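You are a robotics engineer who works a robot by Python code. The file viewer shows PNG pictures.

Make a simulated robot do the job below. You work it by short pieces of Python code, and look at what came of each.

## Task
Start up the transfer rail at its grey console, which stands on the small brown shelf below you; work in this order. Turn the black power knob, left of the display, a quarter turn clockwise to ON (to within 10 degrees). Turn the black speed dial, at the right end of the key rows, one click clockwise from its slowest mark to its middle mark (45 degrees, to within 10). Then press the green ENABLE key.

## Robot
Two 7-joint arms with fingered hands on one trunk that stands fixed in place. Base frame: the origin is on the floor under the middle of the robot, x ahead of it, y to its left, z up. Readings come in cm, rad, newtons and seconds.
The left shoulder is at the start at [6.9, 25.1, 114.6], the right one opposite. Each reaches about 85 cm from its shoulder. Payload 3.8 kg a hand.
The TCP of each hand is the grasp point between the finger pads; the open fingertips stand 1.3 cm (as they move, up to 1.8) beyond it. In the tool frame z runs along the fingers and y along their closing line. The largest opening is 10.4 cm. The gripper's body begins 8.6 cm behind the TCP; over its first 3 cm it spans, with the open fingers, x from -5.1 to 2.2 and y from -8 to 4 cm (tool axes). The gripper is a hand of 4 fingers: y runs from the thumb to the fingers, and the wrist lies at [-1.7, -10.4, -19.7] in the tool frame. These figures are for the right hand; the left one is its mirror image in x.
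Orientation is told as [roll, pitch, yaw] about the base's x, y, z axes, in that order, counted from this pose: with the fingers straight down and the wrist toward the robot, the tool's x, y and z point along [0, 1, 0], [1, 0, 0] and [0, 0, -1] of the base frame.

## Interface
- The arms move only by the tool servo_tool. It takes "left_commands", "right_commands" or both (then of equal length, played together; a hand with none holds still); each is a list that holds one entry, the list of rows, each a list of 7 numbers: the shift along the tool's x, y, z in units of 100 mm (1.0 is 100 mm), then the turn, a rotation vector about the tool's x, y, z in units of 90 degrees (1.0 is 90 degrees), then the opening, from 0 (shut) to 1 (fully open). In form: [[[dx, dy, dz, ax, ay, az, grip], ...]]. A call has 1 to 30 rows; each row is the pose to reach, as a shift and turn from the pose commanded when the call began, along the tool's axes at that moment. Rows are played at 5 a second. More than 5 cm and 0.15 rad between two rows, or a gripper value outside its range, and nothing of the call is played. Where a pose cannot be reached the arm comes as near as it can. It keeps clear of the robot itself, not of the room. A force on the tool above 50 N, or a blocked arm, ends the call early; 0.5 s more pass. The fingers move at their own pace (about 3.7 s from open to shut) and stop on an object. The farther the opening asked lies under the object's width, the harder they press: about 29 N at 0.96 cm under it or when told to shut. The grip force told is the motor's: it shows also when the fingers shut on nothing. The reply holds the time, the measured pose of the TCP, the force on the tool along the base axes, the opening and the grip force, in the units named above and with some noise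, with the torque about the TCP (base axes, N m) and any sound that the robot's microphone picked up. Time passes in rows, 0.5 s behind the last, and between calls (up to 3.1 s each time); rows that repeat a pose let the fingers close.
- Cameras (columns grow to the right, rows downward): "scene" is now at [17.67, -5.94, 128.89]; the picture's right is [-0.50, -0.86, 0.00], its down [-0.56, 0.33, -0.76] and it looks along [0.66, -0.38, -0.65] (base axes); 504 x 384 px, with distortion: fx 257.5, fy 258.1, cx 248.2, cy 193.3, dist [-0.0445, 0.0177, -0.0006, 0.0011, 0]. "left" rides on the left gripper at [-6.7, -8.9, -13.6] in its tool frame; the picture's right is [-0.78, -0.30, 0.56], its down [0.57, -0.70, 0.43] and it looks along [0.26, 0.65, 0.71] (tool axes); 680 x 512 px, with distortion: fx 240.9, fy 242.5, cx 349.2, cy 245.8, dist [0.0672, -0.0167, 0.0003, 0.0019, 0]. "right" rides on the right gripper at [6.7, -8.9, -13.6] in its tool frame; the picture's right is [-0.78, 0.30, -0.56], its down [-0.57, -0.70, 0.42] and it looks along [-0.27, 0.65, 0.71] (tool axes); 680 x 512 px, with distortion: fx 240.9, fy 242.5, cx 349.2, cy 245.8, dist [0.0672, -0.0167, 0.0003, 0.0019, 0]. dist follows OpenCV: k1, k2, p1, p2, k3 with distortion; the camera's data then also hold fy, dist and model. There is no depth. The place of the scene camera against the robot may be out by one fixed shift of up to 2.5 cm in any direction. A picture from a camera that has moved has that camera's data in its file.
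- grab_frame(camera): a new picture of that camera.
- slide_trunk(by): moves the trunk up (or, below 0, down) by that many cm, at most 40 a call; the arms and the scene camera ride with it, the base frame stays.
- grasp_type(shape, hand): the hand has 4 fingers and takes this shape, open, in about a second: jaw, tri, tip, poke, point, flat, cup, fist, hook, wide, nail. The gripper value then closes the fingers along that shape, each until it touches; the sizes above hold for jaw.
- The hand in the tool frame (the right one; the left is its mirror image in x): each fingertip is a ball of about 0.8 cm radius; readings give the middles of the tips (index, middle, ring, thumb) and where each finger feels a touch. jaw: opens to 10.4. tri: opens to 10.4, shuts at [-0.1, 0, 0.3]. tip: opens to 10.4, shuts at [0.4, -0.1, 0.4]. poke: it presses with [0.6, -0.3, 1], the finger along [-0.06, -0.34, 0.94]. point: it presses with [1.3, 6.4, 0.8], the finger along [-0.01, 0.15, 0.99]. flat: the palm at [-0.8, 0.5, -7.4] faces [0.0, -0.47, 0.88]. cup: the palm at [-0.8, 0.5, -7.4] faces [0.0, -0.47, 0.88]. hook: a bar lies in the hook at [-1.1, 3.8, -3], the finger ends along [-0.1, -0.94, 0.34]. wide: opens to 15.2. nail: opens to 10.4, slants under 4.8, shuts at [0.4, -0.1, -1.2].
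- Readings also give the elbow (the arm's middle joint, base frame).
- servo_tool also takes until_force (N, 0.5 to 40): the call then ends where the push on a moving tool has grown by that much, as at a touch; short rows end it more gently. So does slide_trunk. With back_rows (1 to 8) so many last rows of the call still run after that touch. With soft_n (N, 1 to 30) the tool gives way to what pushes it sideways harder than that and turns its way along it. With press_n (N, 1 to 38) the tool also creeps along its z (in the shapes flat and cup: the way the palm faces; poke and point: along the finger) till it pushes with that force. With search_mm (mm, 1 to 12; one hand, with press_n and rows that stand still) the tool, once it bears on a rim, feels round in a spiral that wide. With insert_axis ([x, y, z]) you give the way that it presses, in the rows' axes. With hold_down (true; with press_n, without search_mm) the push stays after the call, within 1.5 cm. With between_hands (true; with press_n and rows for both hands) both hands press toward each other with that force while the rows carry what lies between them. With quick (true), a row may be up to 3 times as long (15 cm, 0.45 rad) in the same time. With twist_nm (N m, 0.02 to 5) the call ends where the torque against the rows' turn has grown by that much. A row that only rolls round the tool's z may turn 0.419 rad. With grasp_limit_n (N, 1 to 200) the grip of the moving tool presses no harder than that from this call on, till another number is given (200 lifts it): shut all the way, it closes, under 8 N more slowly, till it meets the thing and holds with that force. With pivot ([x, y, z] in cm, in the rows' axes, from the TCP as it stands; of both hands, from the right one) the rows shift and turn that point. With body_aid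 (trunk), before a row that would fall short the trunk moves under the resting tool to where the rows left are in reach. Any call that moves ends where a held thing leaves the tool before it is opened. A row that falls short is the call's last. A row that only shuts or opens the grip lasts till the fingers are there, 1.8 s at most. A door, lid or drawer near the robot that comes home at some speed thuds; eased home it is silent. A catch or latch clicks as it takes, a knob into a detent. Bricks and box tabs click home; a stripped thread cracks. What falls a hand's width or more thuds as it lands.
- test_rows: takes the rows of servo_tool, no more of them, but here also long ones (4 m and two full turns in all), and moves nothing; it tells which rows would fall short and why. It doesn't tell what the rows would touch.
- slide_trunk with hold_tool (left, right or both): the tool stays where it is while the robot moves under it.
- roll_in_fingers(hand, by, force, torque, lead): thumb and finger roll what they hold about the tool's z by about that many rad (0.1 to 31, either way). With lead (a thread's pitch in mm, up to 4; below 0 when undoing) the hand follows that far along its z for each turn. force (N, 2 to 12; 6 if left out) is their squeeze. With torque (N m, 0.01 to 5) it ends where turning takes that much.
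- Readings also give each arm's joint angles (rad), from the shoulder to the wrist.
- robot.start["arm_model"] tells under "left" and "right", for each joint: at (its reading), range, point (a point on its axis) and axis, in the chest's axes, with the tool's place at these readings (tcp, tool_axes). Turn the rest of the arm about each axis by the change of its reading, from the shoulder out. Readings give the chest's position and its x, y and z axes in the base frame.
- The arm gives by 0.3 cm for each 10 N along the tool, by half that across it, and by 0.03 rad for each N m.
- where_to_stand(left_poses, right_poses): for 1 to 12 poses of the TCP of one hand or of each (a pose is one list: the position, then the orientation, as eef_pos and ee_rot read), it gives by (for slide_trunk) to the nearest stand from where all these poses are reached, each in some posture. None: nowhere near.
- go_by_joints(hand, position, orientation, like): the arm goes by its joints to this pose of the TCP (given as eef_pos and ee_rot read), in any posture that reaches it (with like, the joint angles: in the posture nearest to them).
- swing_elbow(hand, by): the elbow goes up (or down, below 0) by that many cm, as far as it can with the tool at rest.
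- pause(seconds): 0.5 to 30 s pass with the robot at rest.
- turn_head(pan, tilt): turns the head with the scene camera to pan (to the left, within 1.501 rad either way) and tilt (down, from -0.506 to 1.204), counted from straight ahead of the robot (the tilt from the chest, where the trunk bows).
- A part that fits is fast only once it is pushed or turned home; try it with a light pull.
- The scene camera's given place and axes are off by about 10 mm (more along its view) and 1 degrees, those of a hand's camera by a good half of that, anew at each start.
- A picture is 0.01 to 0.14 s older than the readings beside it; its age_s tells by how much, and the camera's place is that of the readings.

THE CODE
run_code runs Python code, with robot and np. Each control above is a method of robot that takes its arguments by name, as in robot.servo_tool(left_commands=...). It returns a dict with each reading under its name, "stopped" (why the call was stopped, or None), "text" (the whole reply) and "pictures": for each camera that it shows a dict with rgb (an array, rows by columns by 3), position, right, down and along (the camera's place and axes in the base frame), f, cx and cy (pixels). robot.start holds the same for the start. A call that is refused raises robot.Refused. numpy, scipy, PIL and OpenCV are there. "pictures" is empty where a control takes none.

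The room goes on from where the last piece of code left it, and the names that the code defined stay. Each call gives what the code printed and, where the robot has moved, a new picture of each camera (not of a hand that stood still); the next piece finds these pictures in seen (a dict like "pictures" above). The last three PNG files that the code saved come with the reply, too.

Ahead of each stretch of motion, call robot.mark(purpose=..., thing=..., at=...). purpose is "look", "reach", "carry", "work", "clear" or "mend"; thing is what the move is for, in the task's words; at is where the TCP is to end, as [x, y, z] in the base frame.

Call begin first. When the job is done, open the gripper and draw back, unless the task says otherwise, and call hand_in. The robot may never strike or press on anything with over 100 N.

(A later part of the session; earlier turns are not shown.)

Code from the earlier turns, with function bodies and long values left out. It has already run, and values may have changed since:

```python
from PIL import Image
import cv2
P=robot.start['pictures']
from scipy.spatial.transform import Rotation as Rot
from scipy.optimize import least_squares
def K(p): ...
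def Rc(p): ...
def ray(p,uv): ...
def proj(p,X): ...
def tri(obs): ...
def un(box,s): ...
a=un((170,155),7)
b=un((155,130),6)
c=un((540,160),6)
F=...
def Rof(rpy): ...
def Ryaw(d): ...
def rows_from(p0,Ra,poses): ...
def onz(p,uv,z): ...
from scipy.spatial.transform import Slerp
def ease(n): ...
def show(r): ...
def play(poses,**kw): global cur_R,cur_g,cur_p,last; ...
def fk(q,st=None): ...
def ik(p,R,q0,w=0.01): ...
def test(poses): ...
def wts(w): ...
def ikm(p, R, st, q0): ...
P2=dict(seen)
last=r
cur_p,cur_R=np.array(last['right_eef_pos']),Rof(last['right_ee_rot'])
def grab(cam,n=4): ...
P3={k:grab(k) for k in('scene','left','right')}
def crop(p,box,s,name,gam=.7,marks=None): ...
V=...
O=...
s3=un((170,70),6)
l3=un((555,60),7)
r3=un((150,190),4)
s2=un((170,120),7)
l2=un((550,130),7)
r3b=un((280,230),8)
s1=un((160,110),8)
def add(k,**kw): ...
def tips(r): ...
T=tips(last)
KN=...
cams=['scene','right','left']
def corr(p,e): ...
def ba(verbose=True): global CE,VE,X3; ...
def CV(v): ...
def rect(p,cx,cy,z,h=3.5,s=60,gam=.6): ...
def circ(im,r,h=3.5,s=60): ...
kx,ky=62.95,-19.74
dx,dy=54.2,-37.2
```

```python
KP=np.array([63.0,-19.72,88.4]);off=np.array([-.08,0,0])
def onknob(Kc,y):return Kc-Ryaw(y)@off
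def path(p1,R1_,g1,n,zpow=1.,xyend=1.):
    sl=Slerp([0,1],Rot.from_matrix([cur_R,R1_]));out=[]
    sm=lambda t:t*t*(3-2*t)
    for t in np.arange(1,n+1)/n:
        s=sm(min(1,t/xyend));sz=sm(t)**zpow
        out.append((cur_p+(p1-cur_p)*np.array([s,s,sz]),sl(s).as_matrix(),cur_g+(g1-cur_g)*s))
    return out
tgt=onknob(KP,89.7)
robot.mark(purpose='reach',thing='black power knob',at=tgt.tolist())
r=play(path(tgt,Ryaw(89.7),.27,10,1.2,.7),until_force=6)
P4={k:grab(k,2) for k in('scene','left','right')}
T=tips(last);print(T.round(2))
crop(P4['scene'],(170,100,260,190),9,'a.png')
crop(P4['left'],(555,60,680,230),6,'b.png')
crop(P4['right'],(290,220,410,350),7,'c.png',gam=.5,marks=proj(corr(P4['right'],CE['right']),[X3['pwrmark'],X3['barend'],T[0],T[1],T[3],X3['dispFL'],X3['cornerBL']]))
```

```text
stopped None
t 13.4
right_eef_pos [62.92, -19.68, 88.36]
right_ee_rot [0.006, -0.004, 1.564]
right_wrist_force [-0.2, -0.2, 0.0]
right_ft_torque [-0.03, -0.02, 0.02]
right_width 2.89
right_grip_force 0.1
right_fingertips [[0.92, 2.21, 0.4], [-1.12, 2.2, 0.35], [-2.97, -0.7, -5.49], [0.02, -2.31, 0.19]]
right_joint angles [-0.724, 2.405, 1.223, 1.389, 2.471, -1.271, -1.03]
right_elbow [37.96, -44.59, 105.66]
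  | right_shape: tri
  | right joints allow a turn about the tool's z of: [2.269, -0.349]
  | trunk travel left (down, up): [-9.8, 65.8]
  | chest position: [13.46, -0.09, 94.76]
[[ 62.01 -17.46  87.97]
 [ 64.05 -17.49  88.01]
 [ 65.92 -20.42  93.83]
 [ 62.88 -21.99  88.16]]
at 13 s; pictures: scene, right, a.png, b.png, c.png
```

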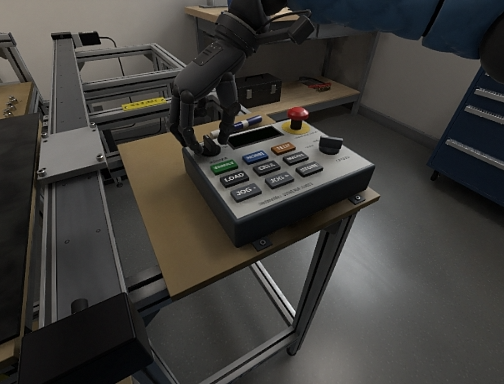

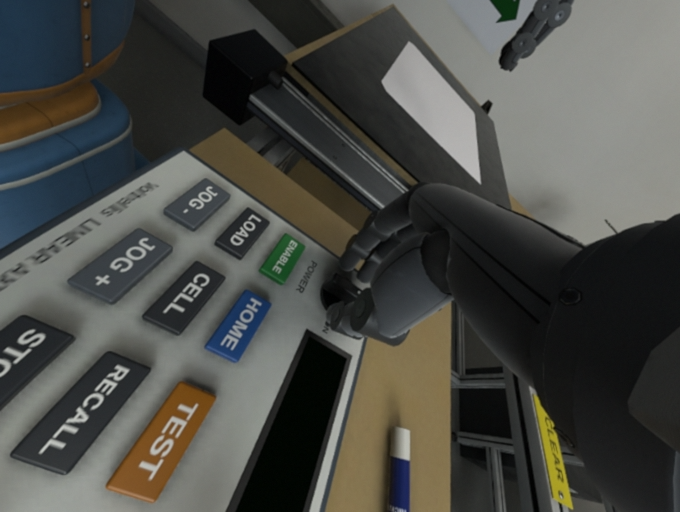

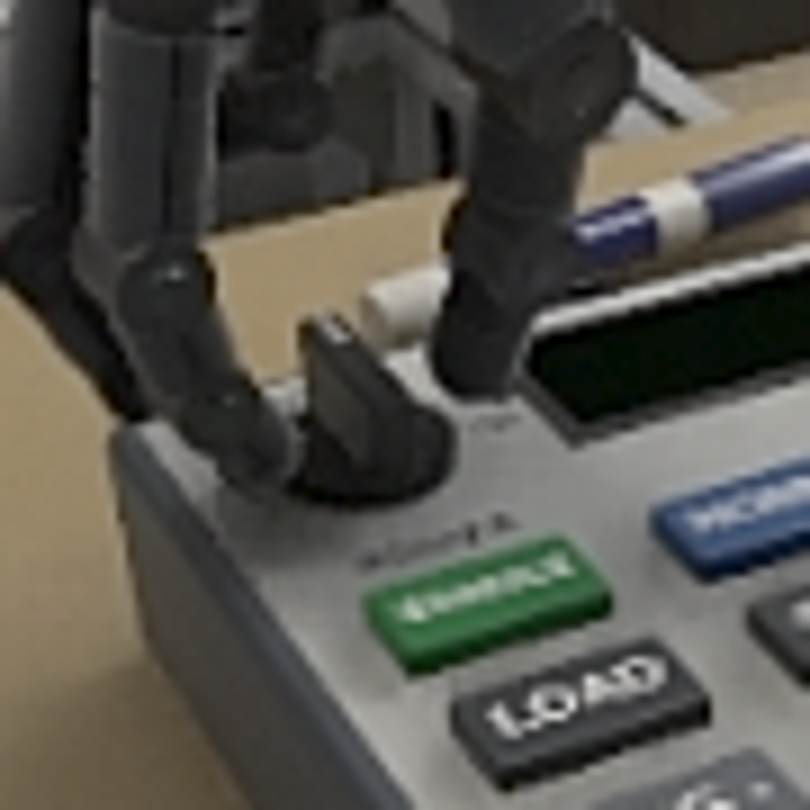

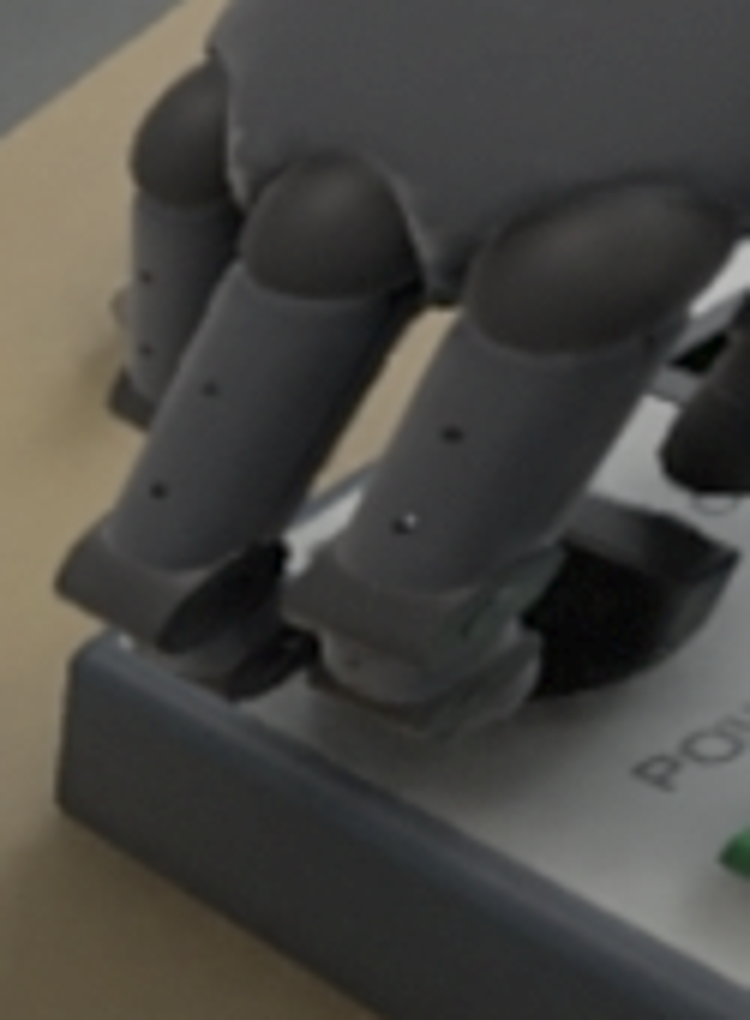

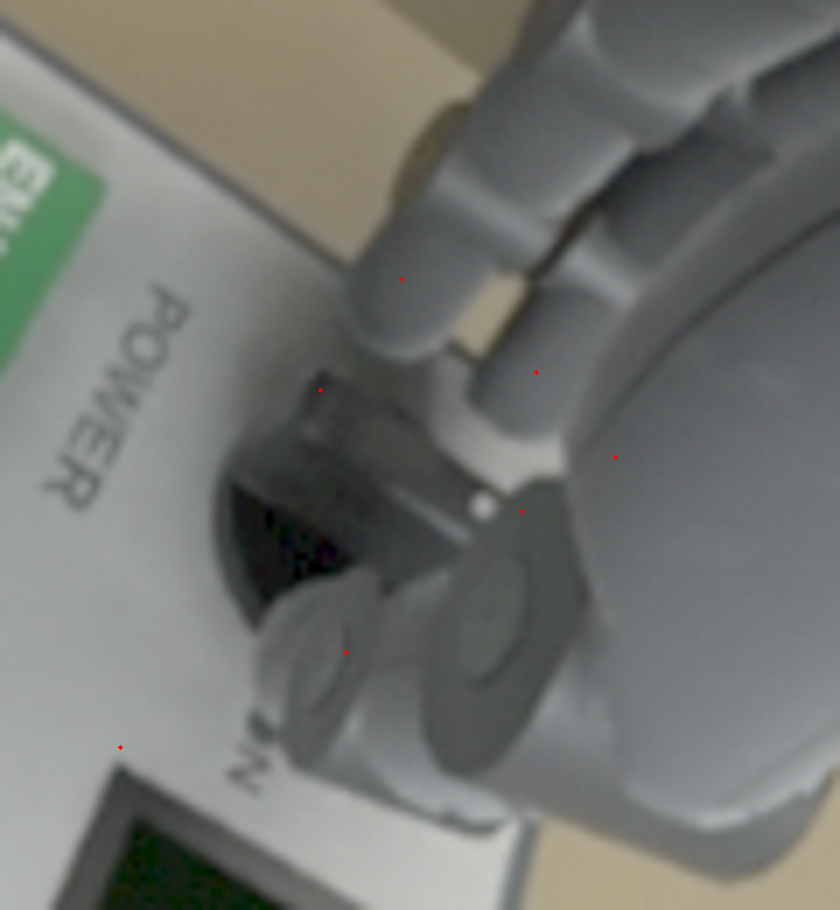

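```python
robot.mark(purpose='reach',thing='black power knob',at=cur_p.tolist())
r=play([(cur_p,cur_R,0.)],grasp_limit_n=16)
print(tips(last).round(2))
```

```text
stopped None
t 15.3
right_eef_pos [62.9, -19.68, 88.34]
right_ee_rot [0.006, -0.006, 1.564]
right_wrist_force [-0.2, -0.4, -0.4]
right_ft_torque [0.0, -0.01, 0.01]
right_width 0.44
right_grip_force 15.6
right_fingertips [[0.68, 0.86, 0.34], [-1.13, 0.88, 0.32], [-2.96, -0.79, -5.93], [0.04, -1.1, 0.26]]
right_joint angles [-0.726, 2.405, 1.223, 1.389, 2.471, -1.271, -1.03]
right_elbow [37.97, -44.68, 105.42]
  | right_mean force: [-0.24, -0.11, 0.35]
  | right_shape: tri
  | right_touch: [[0.69, 0.25, 0.32], [-1.09, 0.3, 0.35], -, [0.05, -0.59, 0.33]]
  | right joints allow a turn about the tool's z of: [2.269, -0.349]
  | trunk travel left (down, up): [-9.8, 65.8]
  | chest position: [13.46, -0.09, 94.75]
[[ 62.22 -18.81  88.01]
 [ 64.03 -18.81  88.02]
 [ 65.89 -20.53  94.25]
 [ 62.85 -20.78  88.07]]
at 15 s; pictures: scene, right
```

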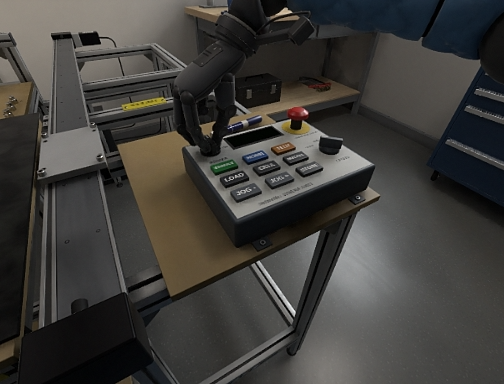

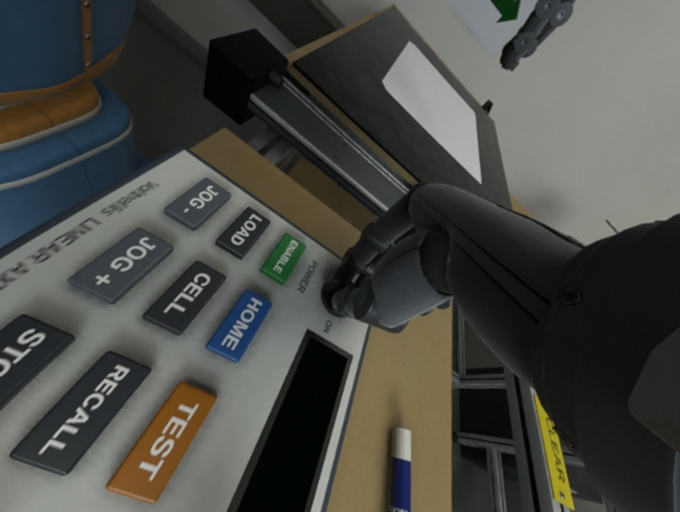

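```python
off=np.array([-.08,-.14,0]);Kc=cur_p+cur_R@off
poses=[(onknob(Kc,89.7-90*s),Ryaw(89.7-90*s),0.) for s in ease(17)]
print(test(poses))
robot.mark(purpose='work',thing='black power knob',at=poses[-1][0].tolist())
r=play(poses,twist_nm=.5)
print(tips(last).round(2))
P5={k:grab(k,2) for k in('scene','left','right')}
crop(P5['scene'],(170,100,310,190),8,'a.png')
crop(P5['left'],(555,60,680,230),6,'b.png')
crop(P5['right'],(290,220,410,350),7,'c.png',gam=.5)
```

```text
every row is in reach

stopped None
t 19.2
right_eef_pos [63.02, -19.77, 88.21]
right_ee_rot [0.002, 0.005, 0.001]
right_wrist_force [0.1, 1.3, -0.2]
right_ft_torque [0.0, -0.01, 0.03]
right_width 0.49
right_grip_force 16.0
right_fingertips [[0.77, 0.85, 0.42], [-1.13, 0.88, 0.32], [-2.99, -0.56, -6.46], [0.04, -1.1, 0.26]]
right_joint angles [-0.382, 2.424, 0.96, 1.936, 1.536, -1.065, 1.183]
right_elbow [33.37, -43.95, 112.38]
  | right_shape: tri
  | right_touch: [[0.82, 0.39, 0.42], [-1.12, 0.43, 0.29], -, [0.05, -0.56, 0.26]]
  | right joints allow a turn about the tool's z of: [0.698, -1.92]
  | trunk travel left (down, up): [-9.8, 65.8]
  | chest position: [13.43, -0.07, 94.79]
  | heard: click
[[ 63.87 -19.    87.79]
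 [ 63.9  -20.9   87.88]
 [ 62.5  -22.77  94.67]
 [ 61.92 -19.73  87.96]]
at 19 s; pictures: scene, right, a.png, b.png, c.png
```

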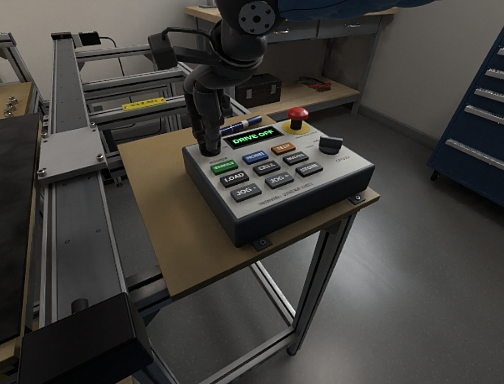

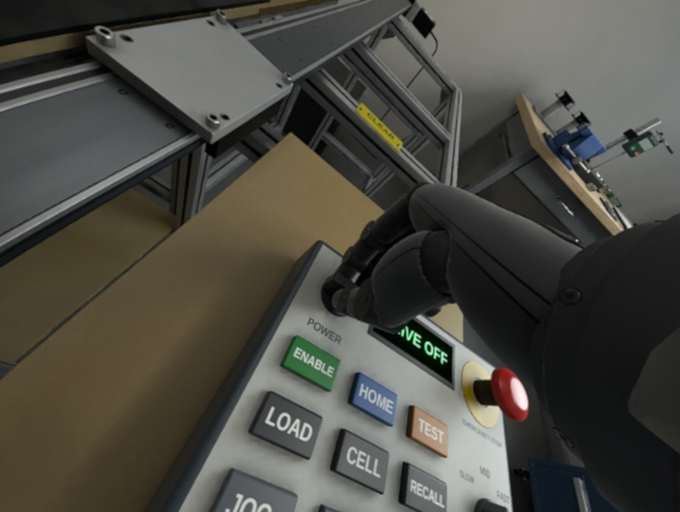

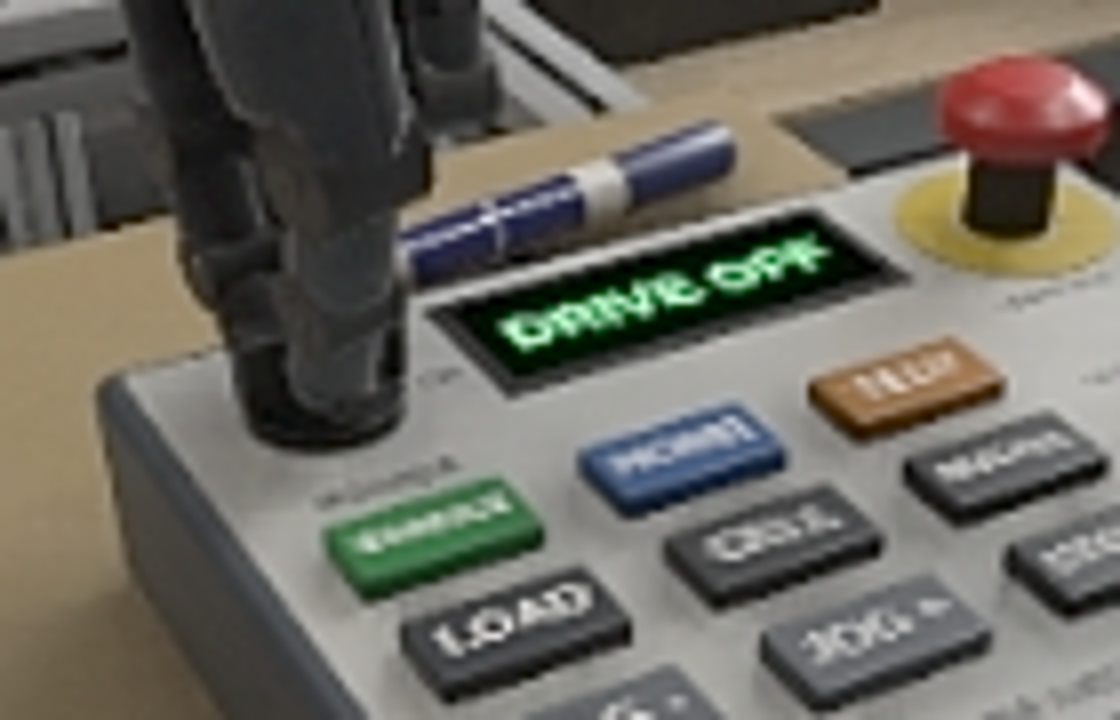

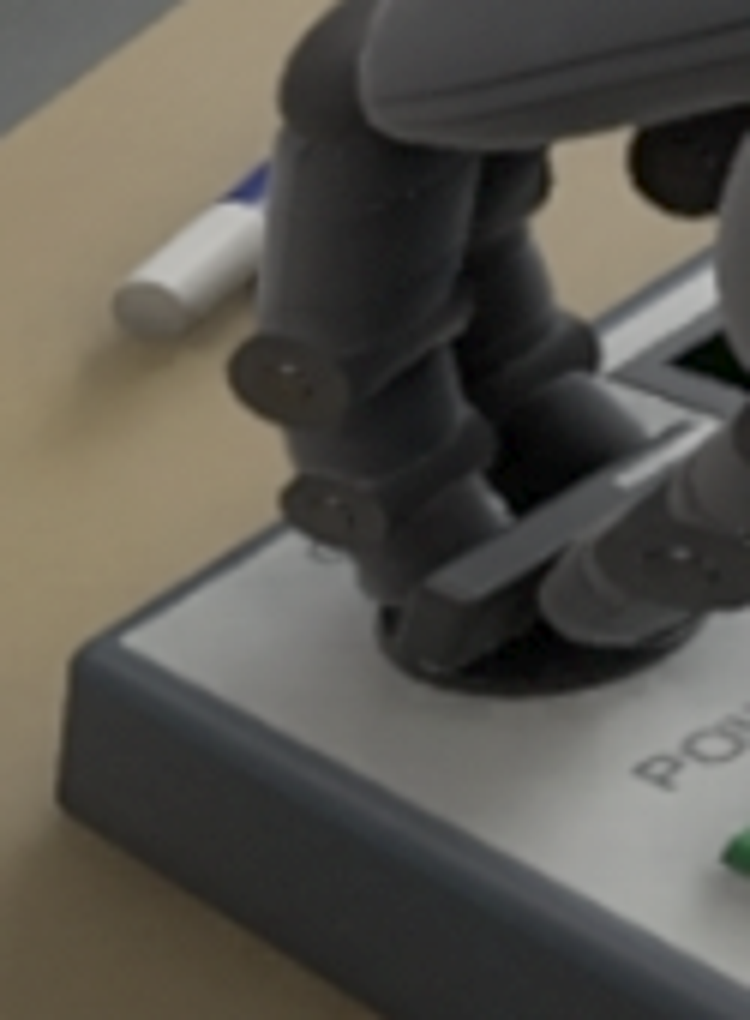

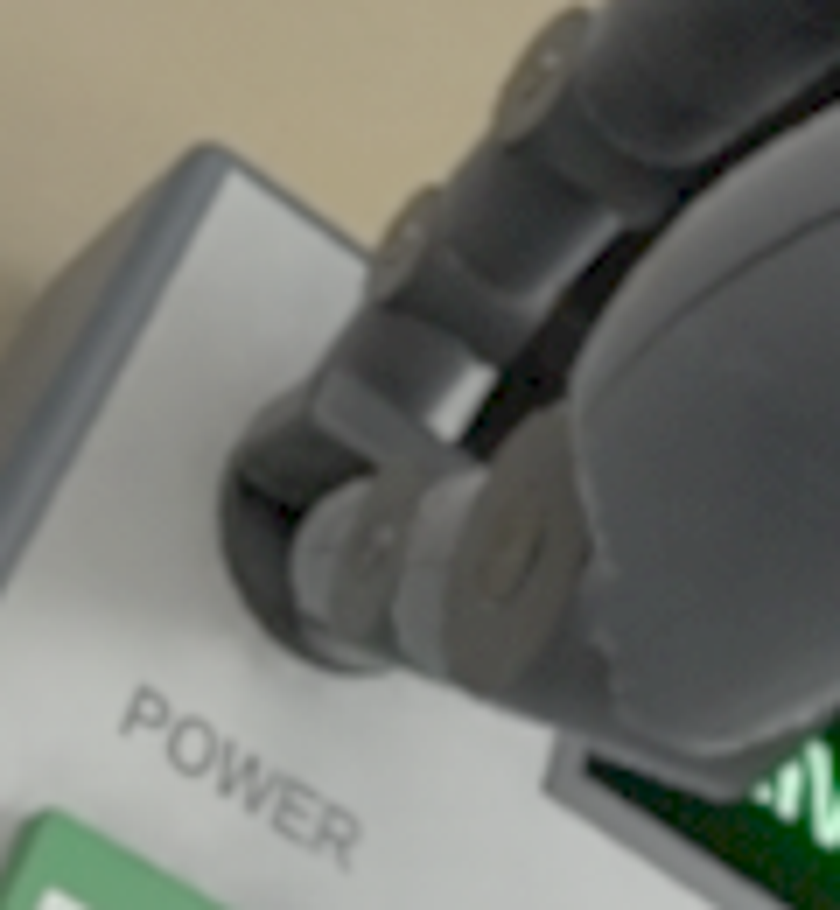

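```python
r4=un((290,220),7)
V['r4']=('right',P4['right']);V['r5']=('right',P5['right'])
add('dispFL',r4=r4(118,762),r5=r4(541,791));add('cornerBL',r5=r4(233,166));add('barend',r4=r4(316,402))
def colc(p,X,rad=45):
    u=proj(corr(p,CE['right']),X)[0];A=p['rgb'].astype(float)
    ch=A/A.sum(2,keepdims=True).clip(1)
    yy,xx=np.mgrid[:A.shape[0],:A.shape[1]]
    return u
Image.fromarray(np.hstack([rect(corr(P5['left'],CE['left']),63,-19.8,88.62),rect(corr(P5['right'],CE['right']),55,-37.15,86.45),rect(corr(P5['right'],CE['right']),57.6,-19.75,86.95)])).save('a.png')
KD=np.array([53.95,-37.2,88.45])
def hop(p1,y0,y1,g,n,h):
    out=[];sm=lambda t:(lambda u:u*u*(3-2*u))(min(1,max(0,t)))
    for t in np.arange(1,n+1)/n:
        s=sm((t-.15)/.85)
        p=cur_p+(p1-cur_p)*s
        p[2]=cur_p[2]+(h-cur_p[2])*sm(t/.35)+(p1[2]-h)*sm((t-.6)/.4)
        out.append((p,Ryaw(y0+(y1-y0)*s),g))
    return out
for y1,n in((-45.3,12),(134.7,20)):
    poses=hop(onknob(KD,y1)+[0,0,4],-.3,y1,.27,n,94)+[(onknob(KD,y1-d),Ryaw(y1-d),.27) for d in np.linspace(0,52,8)]
    print(y1,test(poses))
    for y in(y1,y1-45):
        q0=np.array(last['right_joint angles'])
        for yy in np.linspace(0,y,8):m,q0=ikm(KD,Ryaw(yy),last,q0)
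        print('  ',y,round(m,2),q0.round(2))
```

```text
-45.3 every row is in reach

   -45.3 0.33 [-0.1   2.07  0.75  2.18  1.43 -1.58  1.7 ]
   -90.3 0.2 [-0.23  2.37  0.73  1.95  1.73 -1.81  2.38]
134.7 every row is in reach

   134.7 0.19 [-0.43  2.31  0.68  1.31  2.68 -1.82 -2.08]
   89.69999999999999 0.47 [-0.59  1.94  1.17  1.55  2.39 -1.54 -1.19]
at 19 s; pictures: scene, a.png
```

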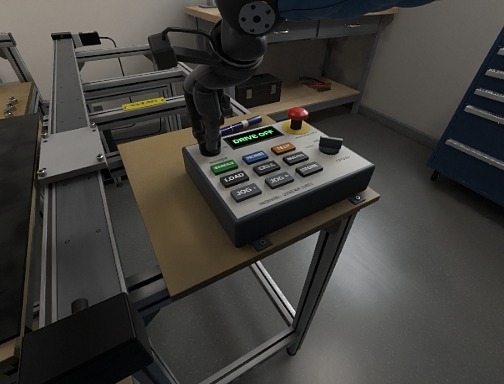

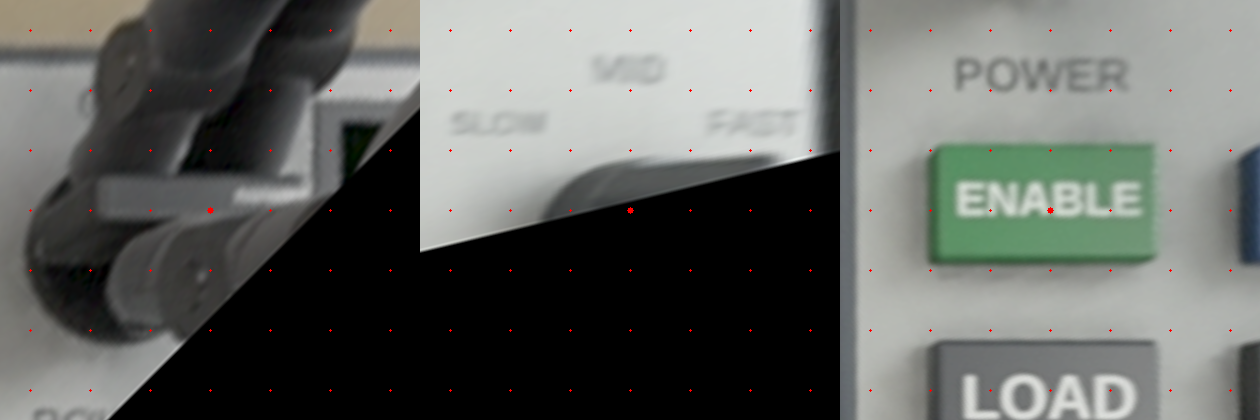

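```python
robot.mark(purpose='clear',thing='black power knob',at=cur_p.tolist())
r=play([(cur_p,cur_R,.27)])
if r['stopped'] is None and r['right_width']>2:
    tgt=onknob(KD,-45.3)+[0,0,3.3]
    robot.mark(purpose='reach',thing='black speed dial',at=tgt.tolist())
    r=play(hop(tgt,-.3,-45.3,.27,14,93.5))
P6={k:grab(k,3) for k in('scene','left','right')}
c6=corr(P6['right'],CE['right'])
Image.fromarray(np.vstack([np.hstack([circ(rect(c6,KD[0],KD[1],z),1.6) for z in(86.45,86.85,88.62)]),np.hstack([rect(corr(P6['left'],CE['left']),63,-19.75,88.62),rect(corr(P6['scene'],CE['scene']),63,-19.75,88.62),rect(c6,63,-19.75,88.62)])])).save('a.png')
crop(P6['right'],(100,130,400,430),4,'b.png',marks=proj(c6,list(X3.values())))
```

```text
stopped None
t 20.5
right_eef_pos [63.14, -19.72, 88.32]
right_ee_rot [0.002, 0.005, 0.001]
right_wrist_force [-0.6, 0.9, -0.4]
right_ft_torque [0.0, -0.02, -0.03]
right_width 2.77
right_grip_force 0.0
right_fingertips [[0.94, 2.12, 0.45], [-1.0, 2.09, 0.4], [-3.0, -0.74, -5.45], [0.05, -2.18, 0.32]]
right_joint angles [-0.38, 2.424, 0.96, 1.936, 1.538, -1.066, 1.182]
right_elbow [33.48, -44.33, 112.06]
  | right_mean force: [0.36, 0.59, -0.19]
  | right_shape: tri
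  | right joints allow a turn about the tool's z of: [0.698, -1.92]
  | trunk travel left (down, up): [-9.8, 65.8]
  | chest position: [13.42, -0.08, 94.79]
stopped None
t 23.9
right_eef_pos [54.06, -37.3, 91.68]
right_ee_rot [0.002, 0.005, -0.793]
right_wrist_force [0.5, 0.0, 0.2]
right_ft_torque [0.0, -0.01, 0.01]
right_width 2.81
right_grip_force 0.0
right_fingertips [[0.94, 2.12, 0.45], [-1.0, 2.09, 0.4], [-3.01, -0.75, -5.41], [0.05, -2.18, 0.32]]
right_joint angles [0.002, 2.122, 0.723, 2.124, 1.524, -1.583, 1.635]
right_elbow [22.97, -51.46, 110.68]
  | right_shape: tri
  | right joints allow a turn about the tool's z of: [1.571, -3.665]
  | trunk travel left (down, up): [-9.8, 65.8]
  | chest position: [13.41, -0.07, 94.61]
at 24 s; pictures: scene, right, a.png, b.png
```

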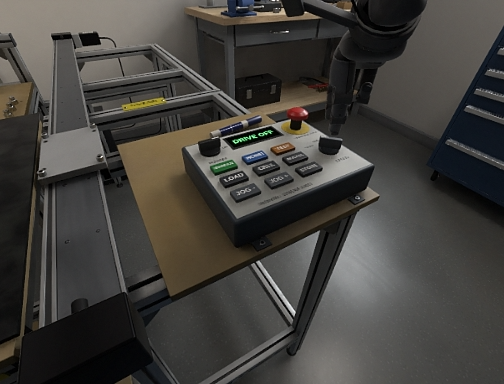

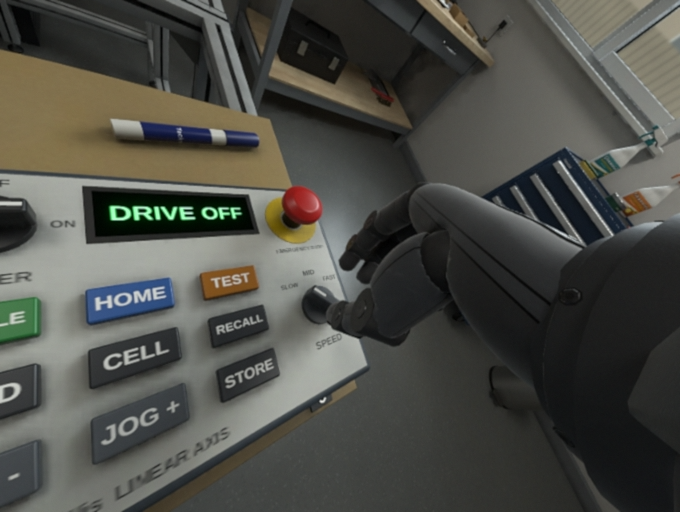

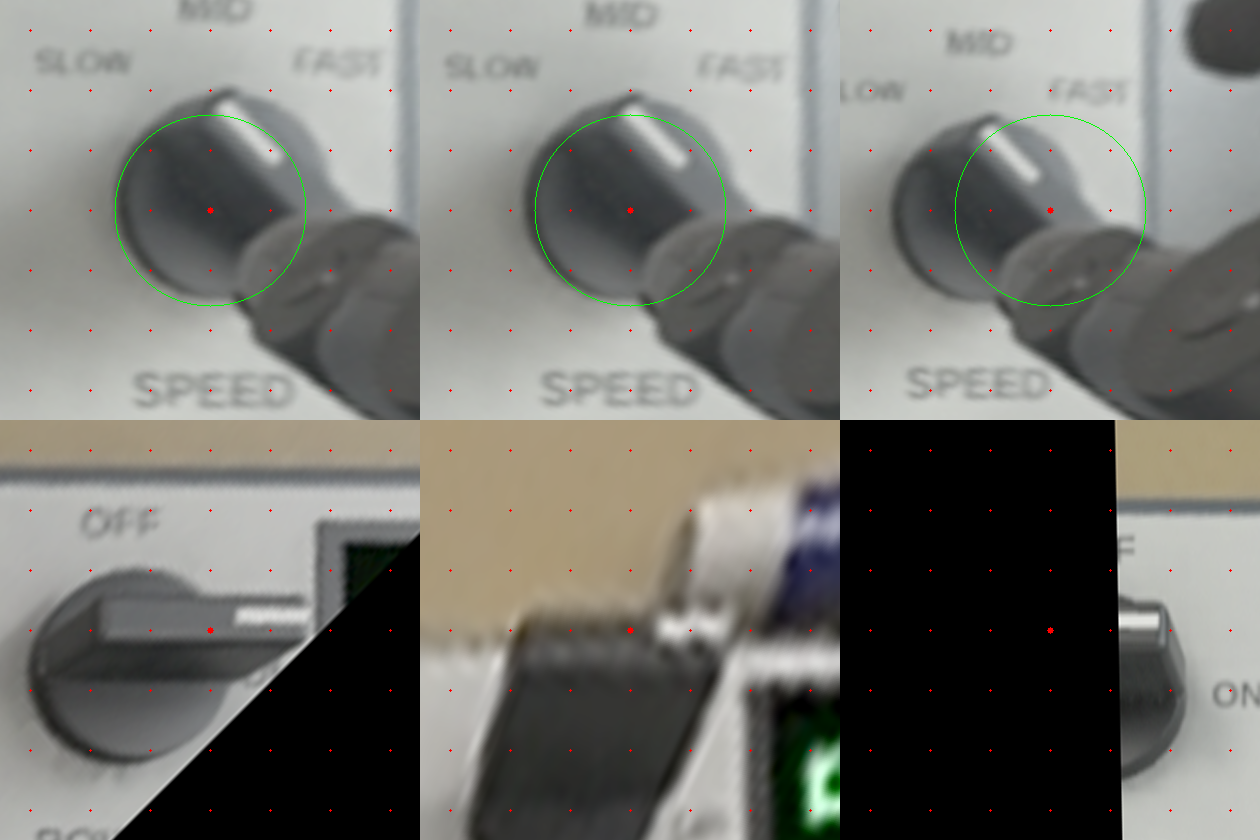

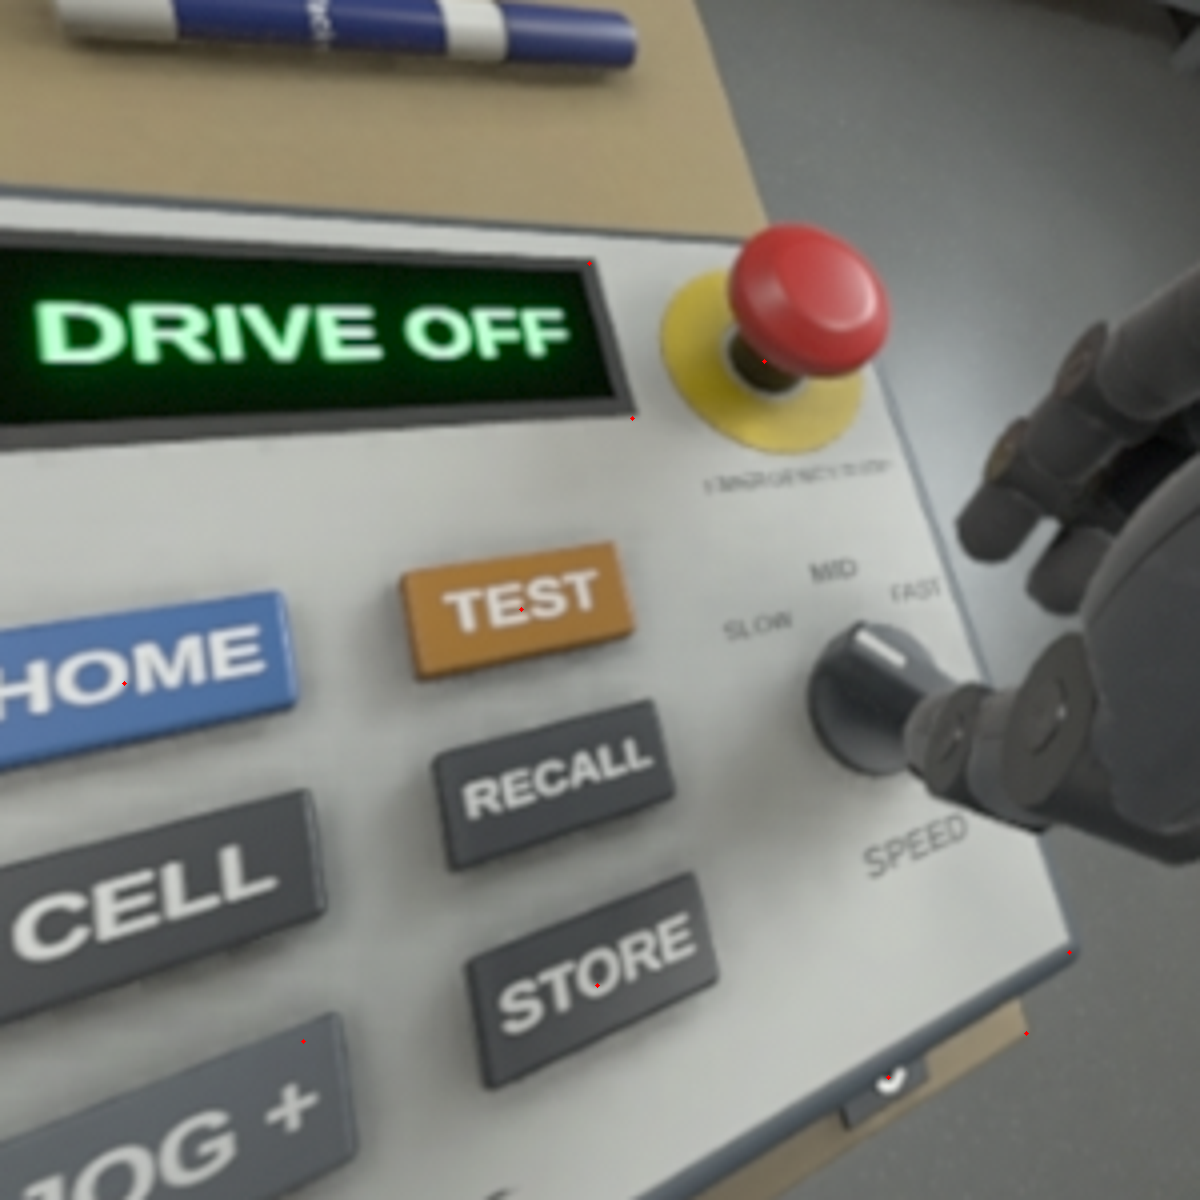

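```python
KD=np.array([54.08,-37.2,88.48])
tgt=onknob(KD,-45.3)
robot.mark(purpose='reach',thing='black speed dial',at=tgt.tolist())
r=play(path(tgt,Ryaw(-45.3),.27,6),until_force=6)
if r['stopped'] is None:
    r=play([(cur_p,cur_R,0.)],grasp_limit_n=16)
print(tips(last).round(2))
```

```text
stopped None
t 25.8
right_eef_pos [54.22, -37.34, 88.38]
right_ee_rot [0.002, 0.003, -0.793]
right_wrist_force [0.7, 1.1, 0.0]
right_ft_torque [0.02, -0.01, -0.02]
right_width 2.81
right_grip_force 0.0
right_fingertips [[0.94, 2.12, 0.45], [-1.0, 2.09, 0.4], [-3.01, -0.75, -5.41], [0.05, -2.18, 0.32]]
right_joint angles [-0.058, 2.094, 0.703, 2.178, 1.45, -1.552, 1.696]
right_elbow [23.86, -51.84, 109.5]
  | right_shape: tri
  | right joints allow a turn about the tool's z of: [1.745, -4.189]
  | trunk travel left (down, up): [-9.8, 65.8]
  | chest position: [13.42, -0.08, 94.58]
stopped None
t 27.7
right_eef_pos [54.22, -37.3, 88.37]
right_ee_rot [-0.001, 0.001, -0.791]
right_wrist_force [0.4, 0.6, -0.3]
right_ft_torque [-0.05, 0.0, 0.0]
right_width 0.54
right_grip_force 16.3
right_fingertips [[0.78, 0.81, 0.31], [-1.11, 0.87, 0.33], [-2.97, -0.72, -5.87], [0.01, -1.08, 0.18]]
right_joint angles [-0.058, 2.096, 0.703, 2.178, 1.45, -1.552, 1.696]
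right_elbow [23.86, -51.84, 109.5]
  | right_mean force: [0.13, 0.1, -0.12]
  | right_shape: tri
  | right_touch: [[0.81, 0.45, 0.41], [-1.12, 0.41, 0.33], -, [-0.01, -0.49, 0.22]]
  | right joints allow a turn about the tool's z of: [1.745, -4.189]
  | trunk travel left (down, up): [-9.8, 65.8]
  | chest position: [13.43, -0.07, 94.57]
[[ 55.34 -37.33  88.06]
 [ 54.04 -38.7   88.04]
 [ 51.61 -38.88  94.24]
 [ 53.47 -36.53  88.19]]
at 28 s; pictures: scene, right
```

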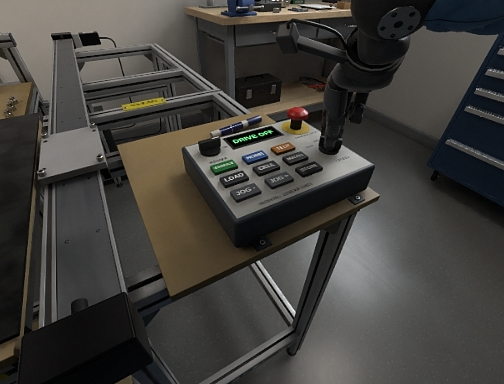

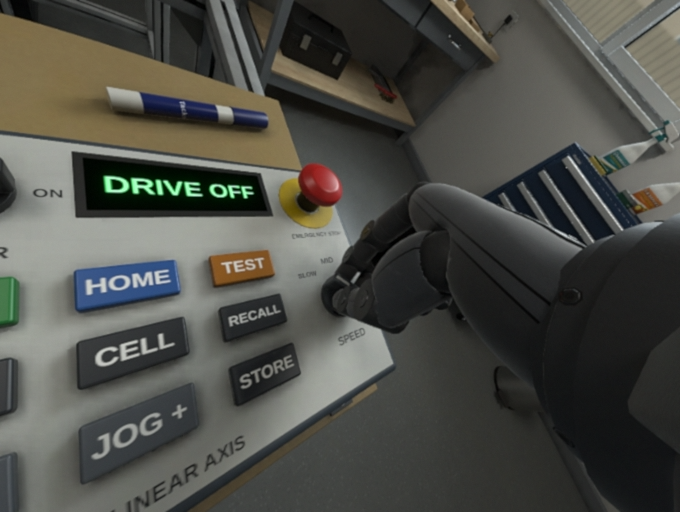

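```python
off=np.array([-.08,-.1,0]);Kc=cur_p+cur_R@off
poses=[(onknob(Kc,-45.3-45*s),Ryaw(-45.3-45*s),0.) for s in ease(10)]
t=test(poses);print(t)
if t.startswith('every'):
    robot.mark(purpose='work',thing='black speed dial',at=poses[-1][0].tolist())
    r=play(poses,twist_nm=.5)
print(tips(last).round(2))
P7={k:grab(k,2) for k in('scene','right')}
crop(P7['scene'],(280,100,380,180),9,'a.png',gam=.5)
crop(P7['right'],(290,220,410,350),7,'c.png',gam=.5)
```

```text
every row is in reach

stopped None
t 30.0
right_eef_pos [54.13, -37.38, 88.5]
right_ee_rot [-0.002, 0.004, -1.575]
right_wrist_force [1.7, -2.0, -0.5]
right_ft_torque [-0.02, -0.04, 0.04]
right_width 0.53
right_grip_force 15.6
right_fingertips [[0.78, 0.81, 0.31], [-1.11, 0.87, 0.33], [-2.93, -0.46, -6.36], [0.01, -1.08, 0.18]]
right_joint angles [-0.199, 2.381, 0.698, 1.946, 1.747, -1.785, 2.368]
right_elbow [29.41, -45.82, 114.04]
  | right_shape: tri
  | right_touch: [[0.75, 0.41, 0.37], [-1.13, 0.42, 0.21], -, [-0.03, -0.54, 0.22]]
  | right joints allow a turn about the tool's z of: [0.873, -4.887]
  | trunk travel left (down, up): [-9.8, 65.8]
  | chest position: [13.39, -0.16, 94.74]
  | heard: click
[[ 54.91 -38.19  88.19]
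 [ 53.02 -38.24  88.17]
 [ 51.21 -36.93  94.87]
 [ 54.14 -36.3   88.32]]
at 30 s; pictures: scene, right, a.png, c.png
```

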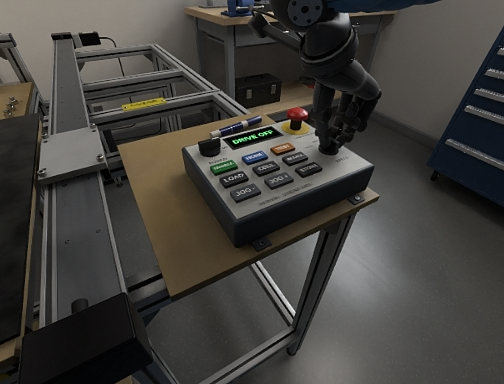

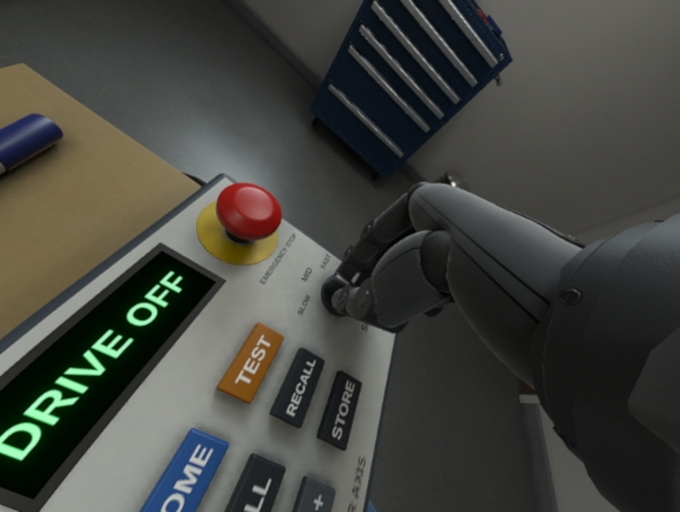

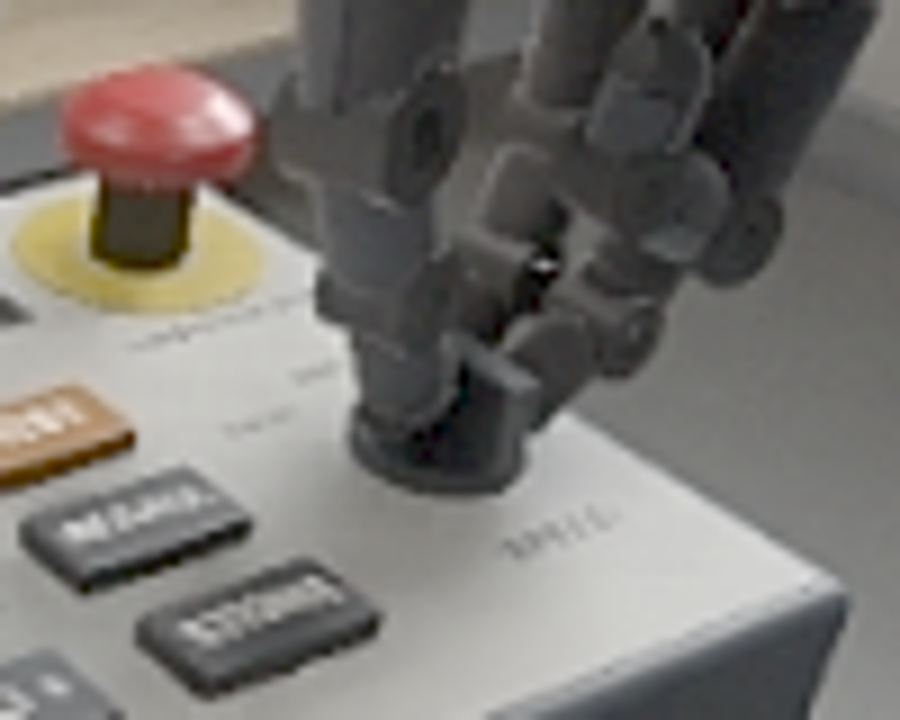

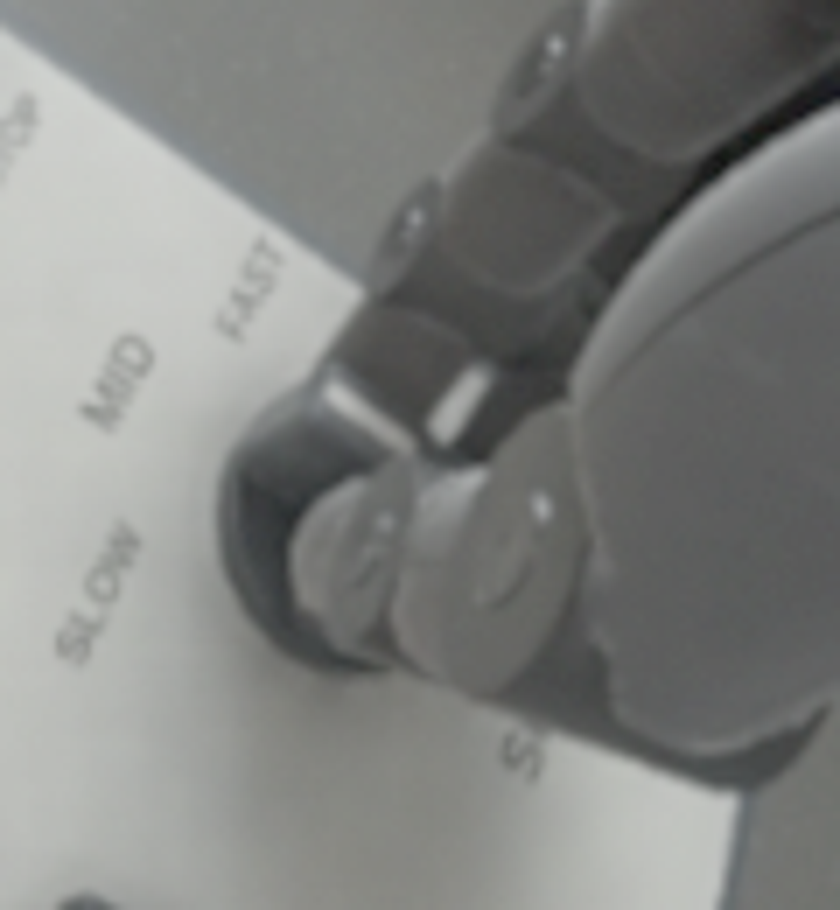

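```python
EN=np.array([57.68,-19.7,86.95]);pk=np.array([.6,-.3,1.])
tE=EN-Ryaw(0)@pk
tgt=tE+[0,0,4.6]
poses=hop(tgt,-90.3,0,.27,19,93.5)
t=test(poses+[(tE-[0,0,.6],Ryaw(0),.27)]);print(t)
if t.startswith('every'):
    robot.mark(purpose='clear',thing='black speed dial',at=cur_p.tolist())
    r=play([(cur_p,cur_R,.27)])
    if r['stopped'] is None and r['right_width']>2:
        robot.mark(purpose='reach',thing='green ENABLE key',at=tgt.tolist())
        r=play(poses)
        if r['stopped'] is None:
            r=robot.grasp_type(shape='poke',hand='right');last=r;show(r)
print(tips(last).round(2))
P8={k:grab(k,3) for k in('scene','left','right')}
c8=corr(P8['right'],CE['right']);s8=corr(P8['scene'],CE['scene'])
Image.fromarray(np.hstack([rect(c8,KD[0],KD[1],88.62),rect(s8,KD[0],KD[1],88.62),rect(c8,*EN)])).save('a.png')
crop(P8['scene'],(170,70,380,220),6,'b.png')
```

```text
every row is in reach

stopped None
t 31.5
right_eef_pos [54.08, -37.33, 88.54]
right_ee_rot [-0.002, 0.006, -1.575]
right_wrist_force [-0.4, -0.6, 0.0]
right_ft_torque [0.0, 0.02, 0.0]
right_width 2.87
right_grip_force 0.0
right_fingertips [[0.87, 2.09, 0.45], [-1.14, 2.12, 0.41], [-2.97, -0.7, -5.54], [-0.05, -2.27, 0.28]]
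right_joint angles [-0.197, 2.381, 0.698, 1.946, 1.749, -1.787, 2.368]
right_elbow [29.41, -45.82, 114.04]
  | right_mean force: [0.71, -0.84, 0.02]
  | right_shape: tri
  | right joints allow a turn about the tool's z of: [0.873, -4.887]
  | trunk travel left (down, up): [-9.8, 65.8]
  | chest position: [13.35, -0.14, 94.75]
stopped None
t 35.5
right_eef_pos [57.89, -20.36, 92.64]
right_ee_rot [-0.003, 0.004, 0.003]
right_wrist_force [0.0, 0.3, -0.2]
right_ft_torque [0.02, 0.01, 0.0]
right_width 2.91
right_grip_force 0.1
right_fingertips [[0.87, 2.09, 0.45], [-1.14, 2.12, 0.41], [-3.01, -0.73, -5.43], [-0.05, -2.27, 0.28]]
right_joint angles [-0.265, 2.337, 1.04, 2.053, 1.621, -1.206, 1.178]
right_elbow [30.03, -46.24, 112.99]
  | right_shape: tri
  | right joints allow a turn about the tool's z of: [0.873, -2.269]
  | trunk travel left (down, up): [-9.8, 65.8]
  | chest position: [13.47, 0.0, 94.68]
stopped None
t 37.1
right_eef_pos [57.88, -20.37, 92.65]
right_ee_rot [-0.001, 0.004, 0.003]
right_wrist_force [-0.6, -0.1, 0.2]
right_ft_torque [0.0, -0.01, 0.0]
right_width 0.0
right_grip_force 0.2
right_fingertips [[0.55, -0.31, 0.16], [-1.07, -0.31, -4.11], [-2.94, -0.7, -5.02], [1.77, 0.27, -3.33]]
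right_joint angles [-0.265, 2.335, 1.038, 2.054, 1.621, -1.206, 1.18]
right_elbow [29.89, -46.46, 112.86]
  | right_shape: poke
  | trunk travel left (down, up): [-9.8, 65.8]
  | chest position: [13.46, 0.0, 94.68]
[[ 57.57 -19.82  92.49]
 [ 57.59 -21.44  96.76]
 [ 57.21 -23.31  97.68]
 [ 58.16 -18.6   95.98]]
at 37 s; pictures: scene, right, a.png, b.png
```

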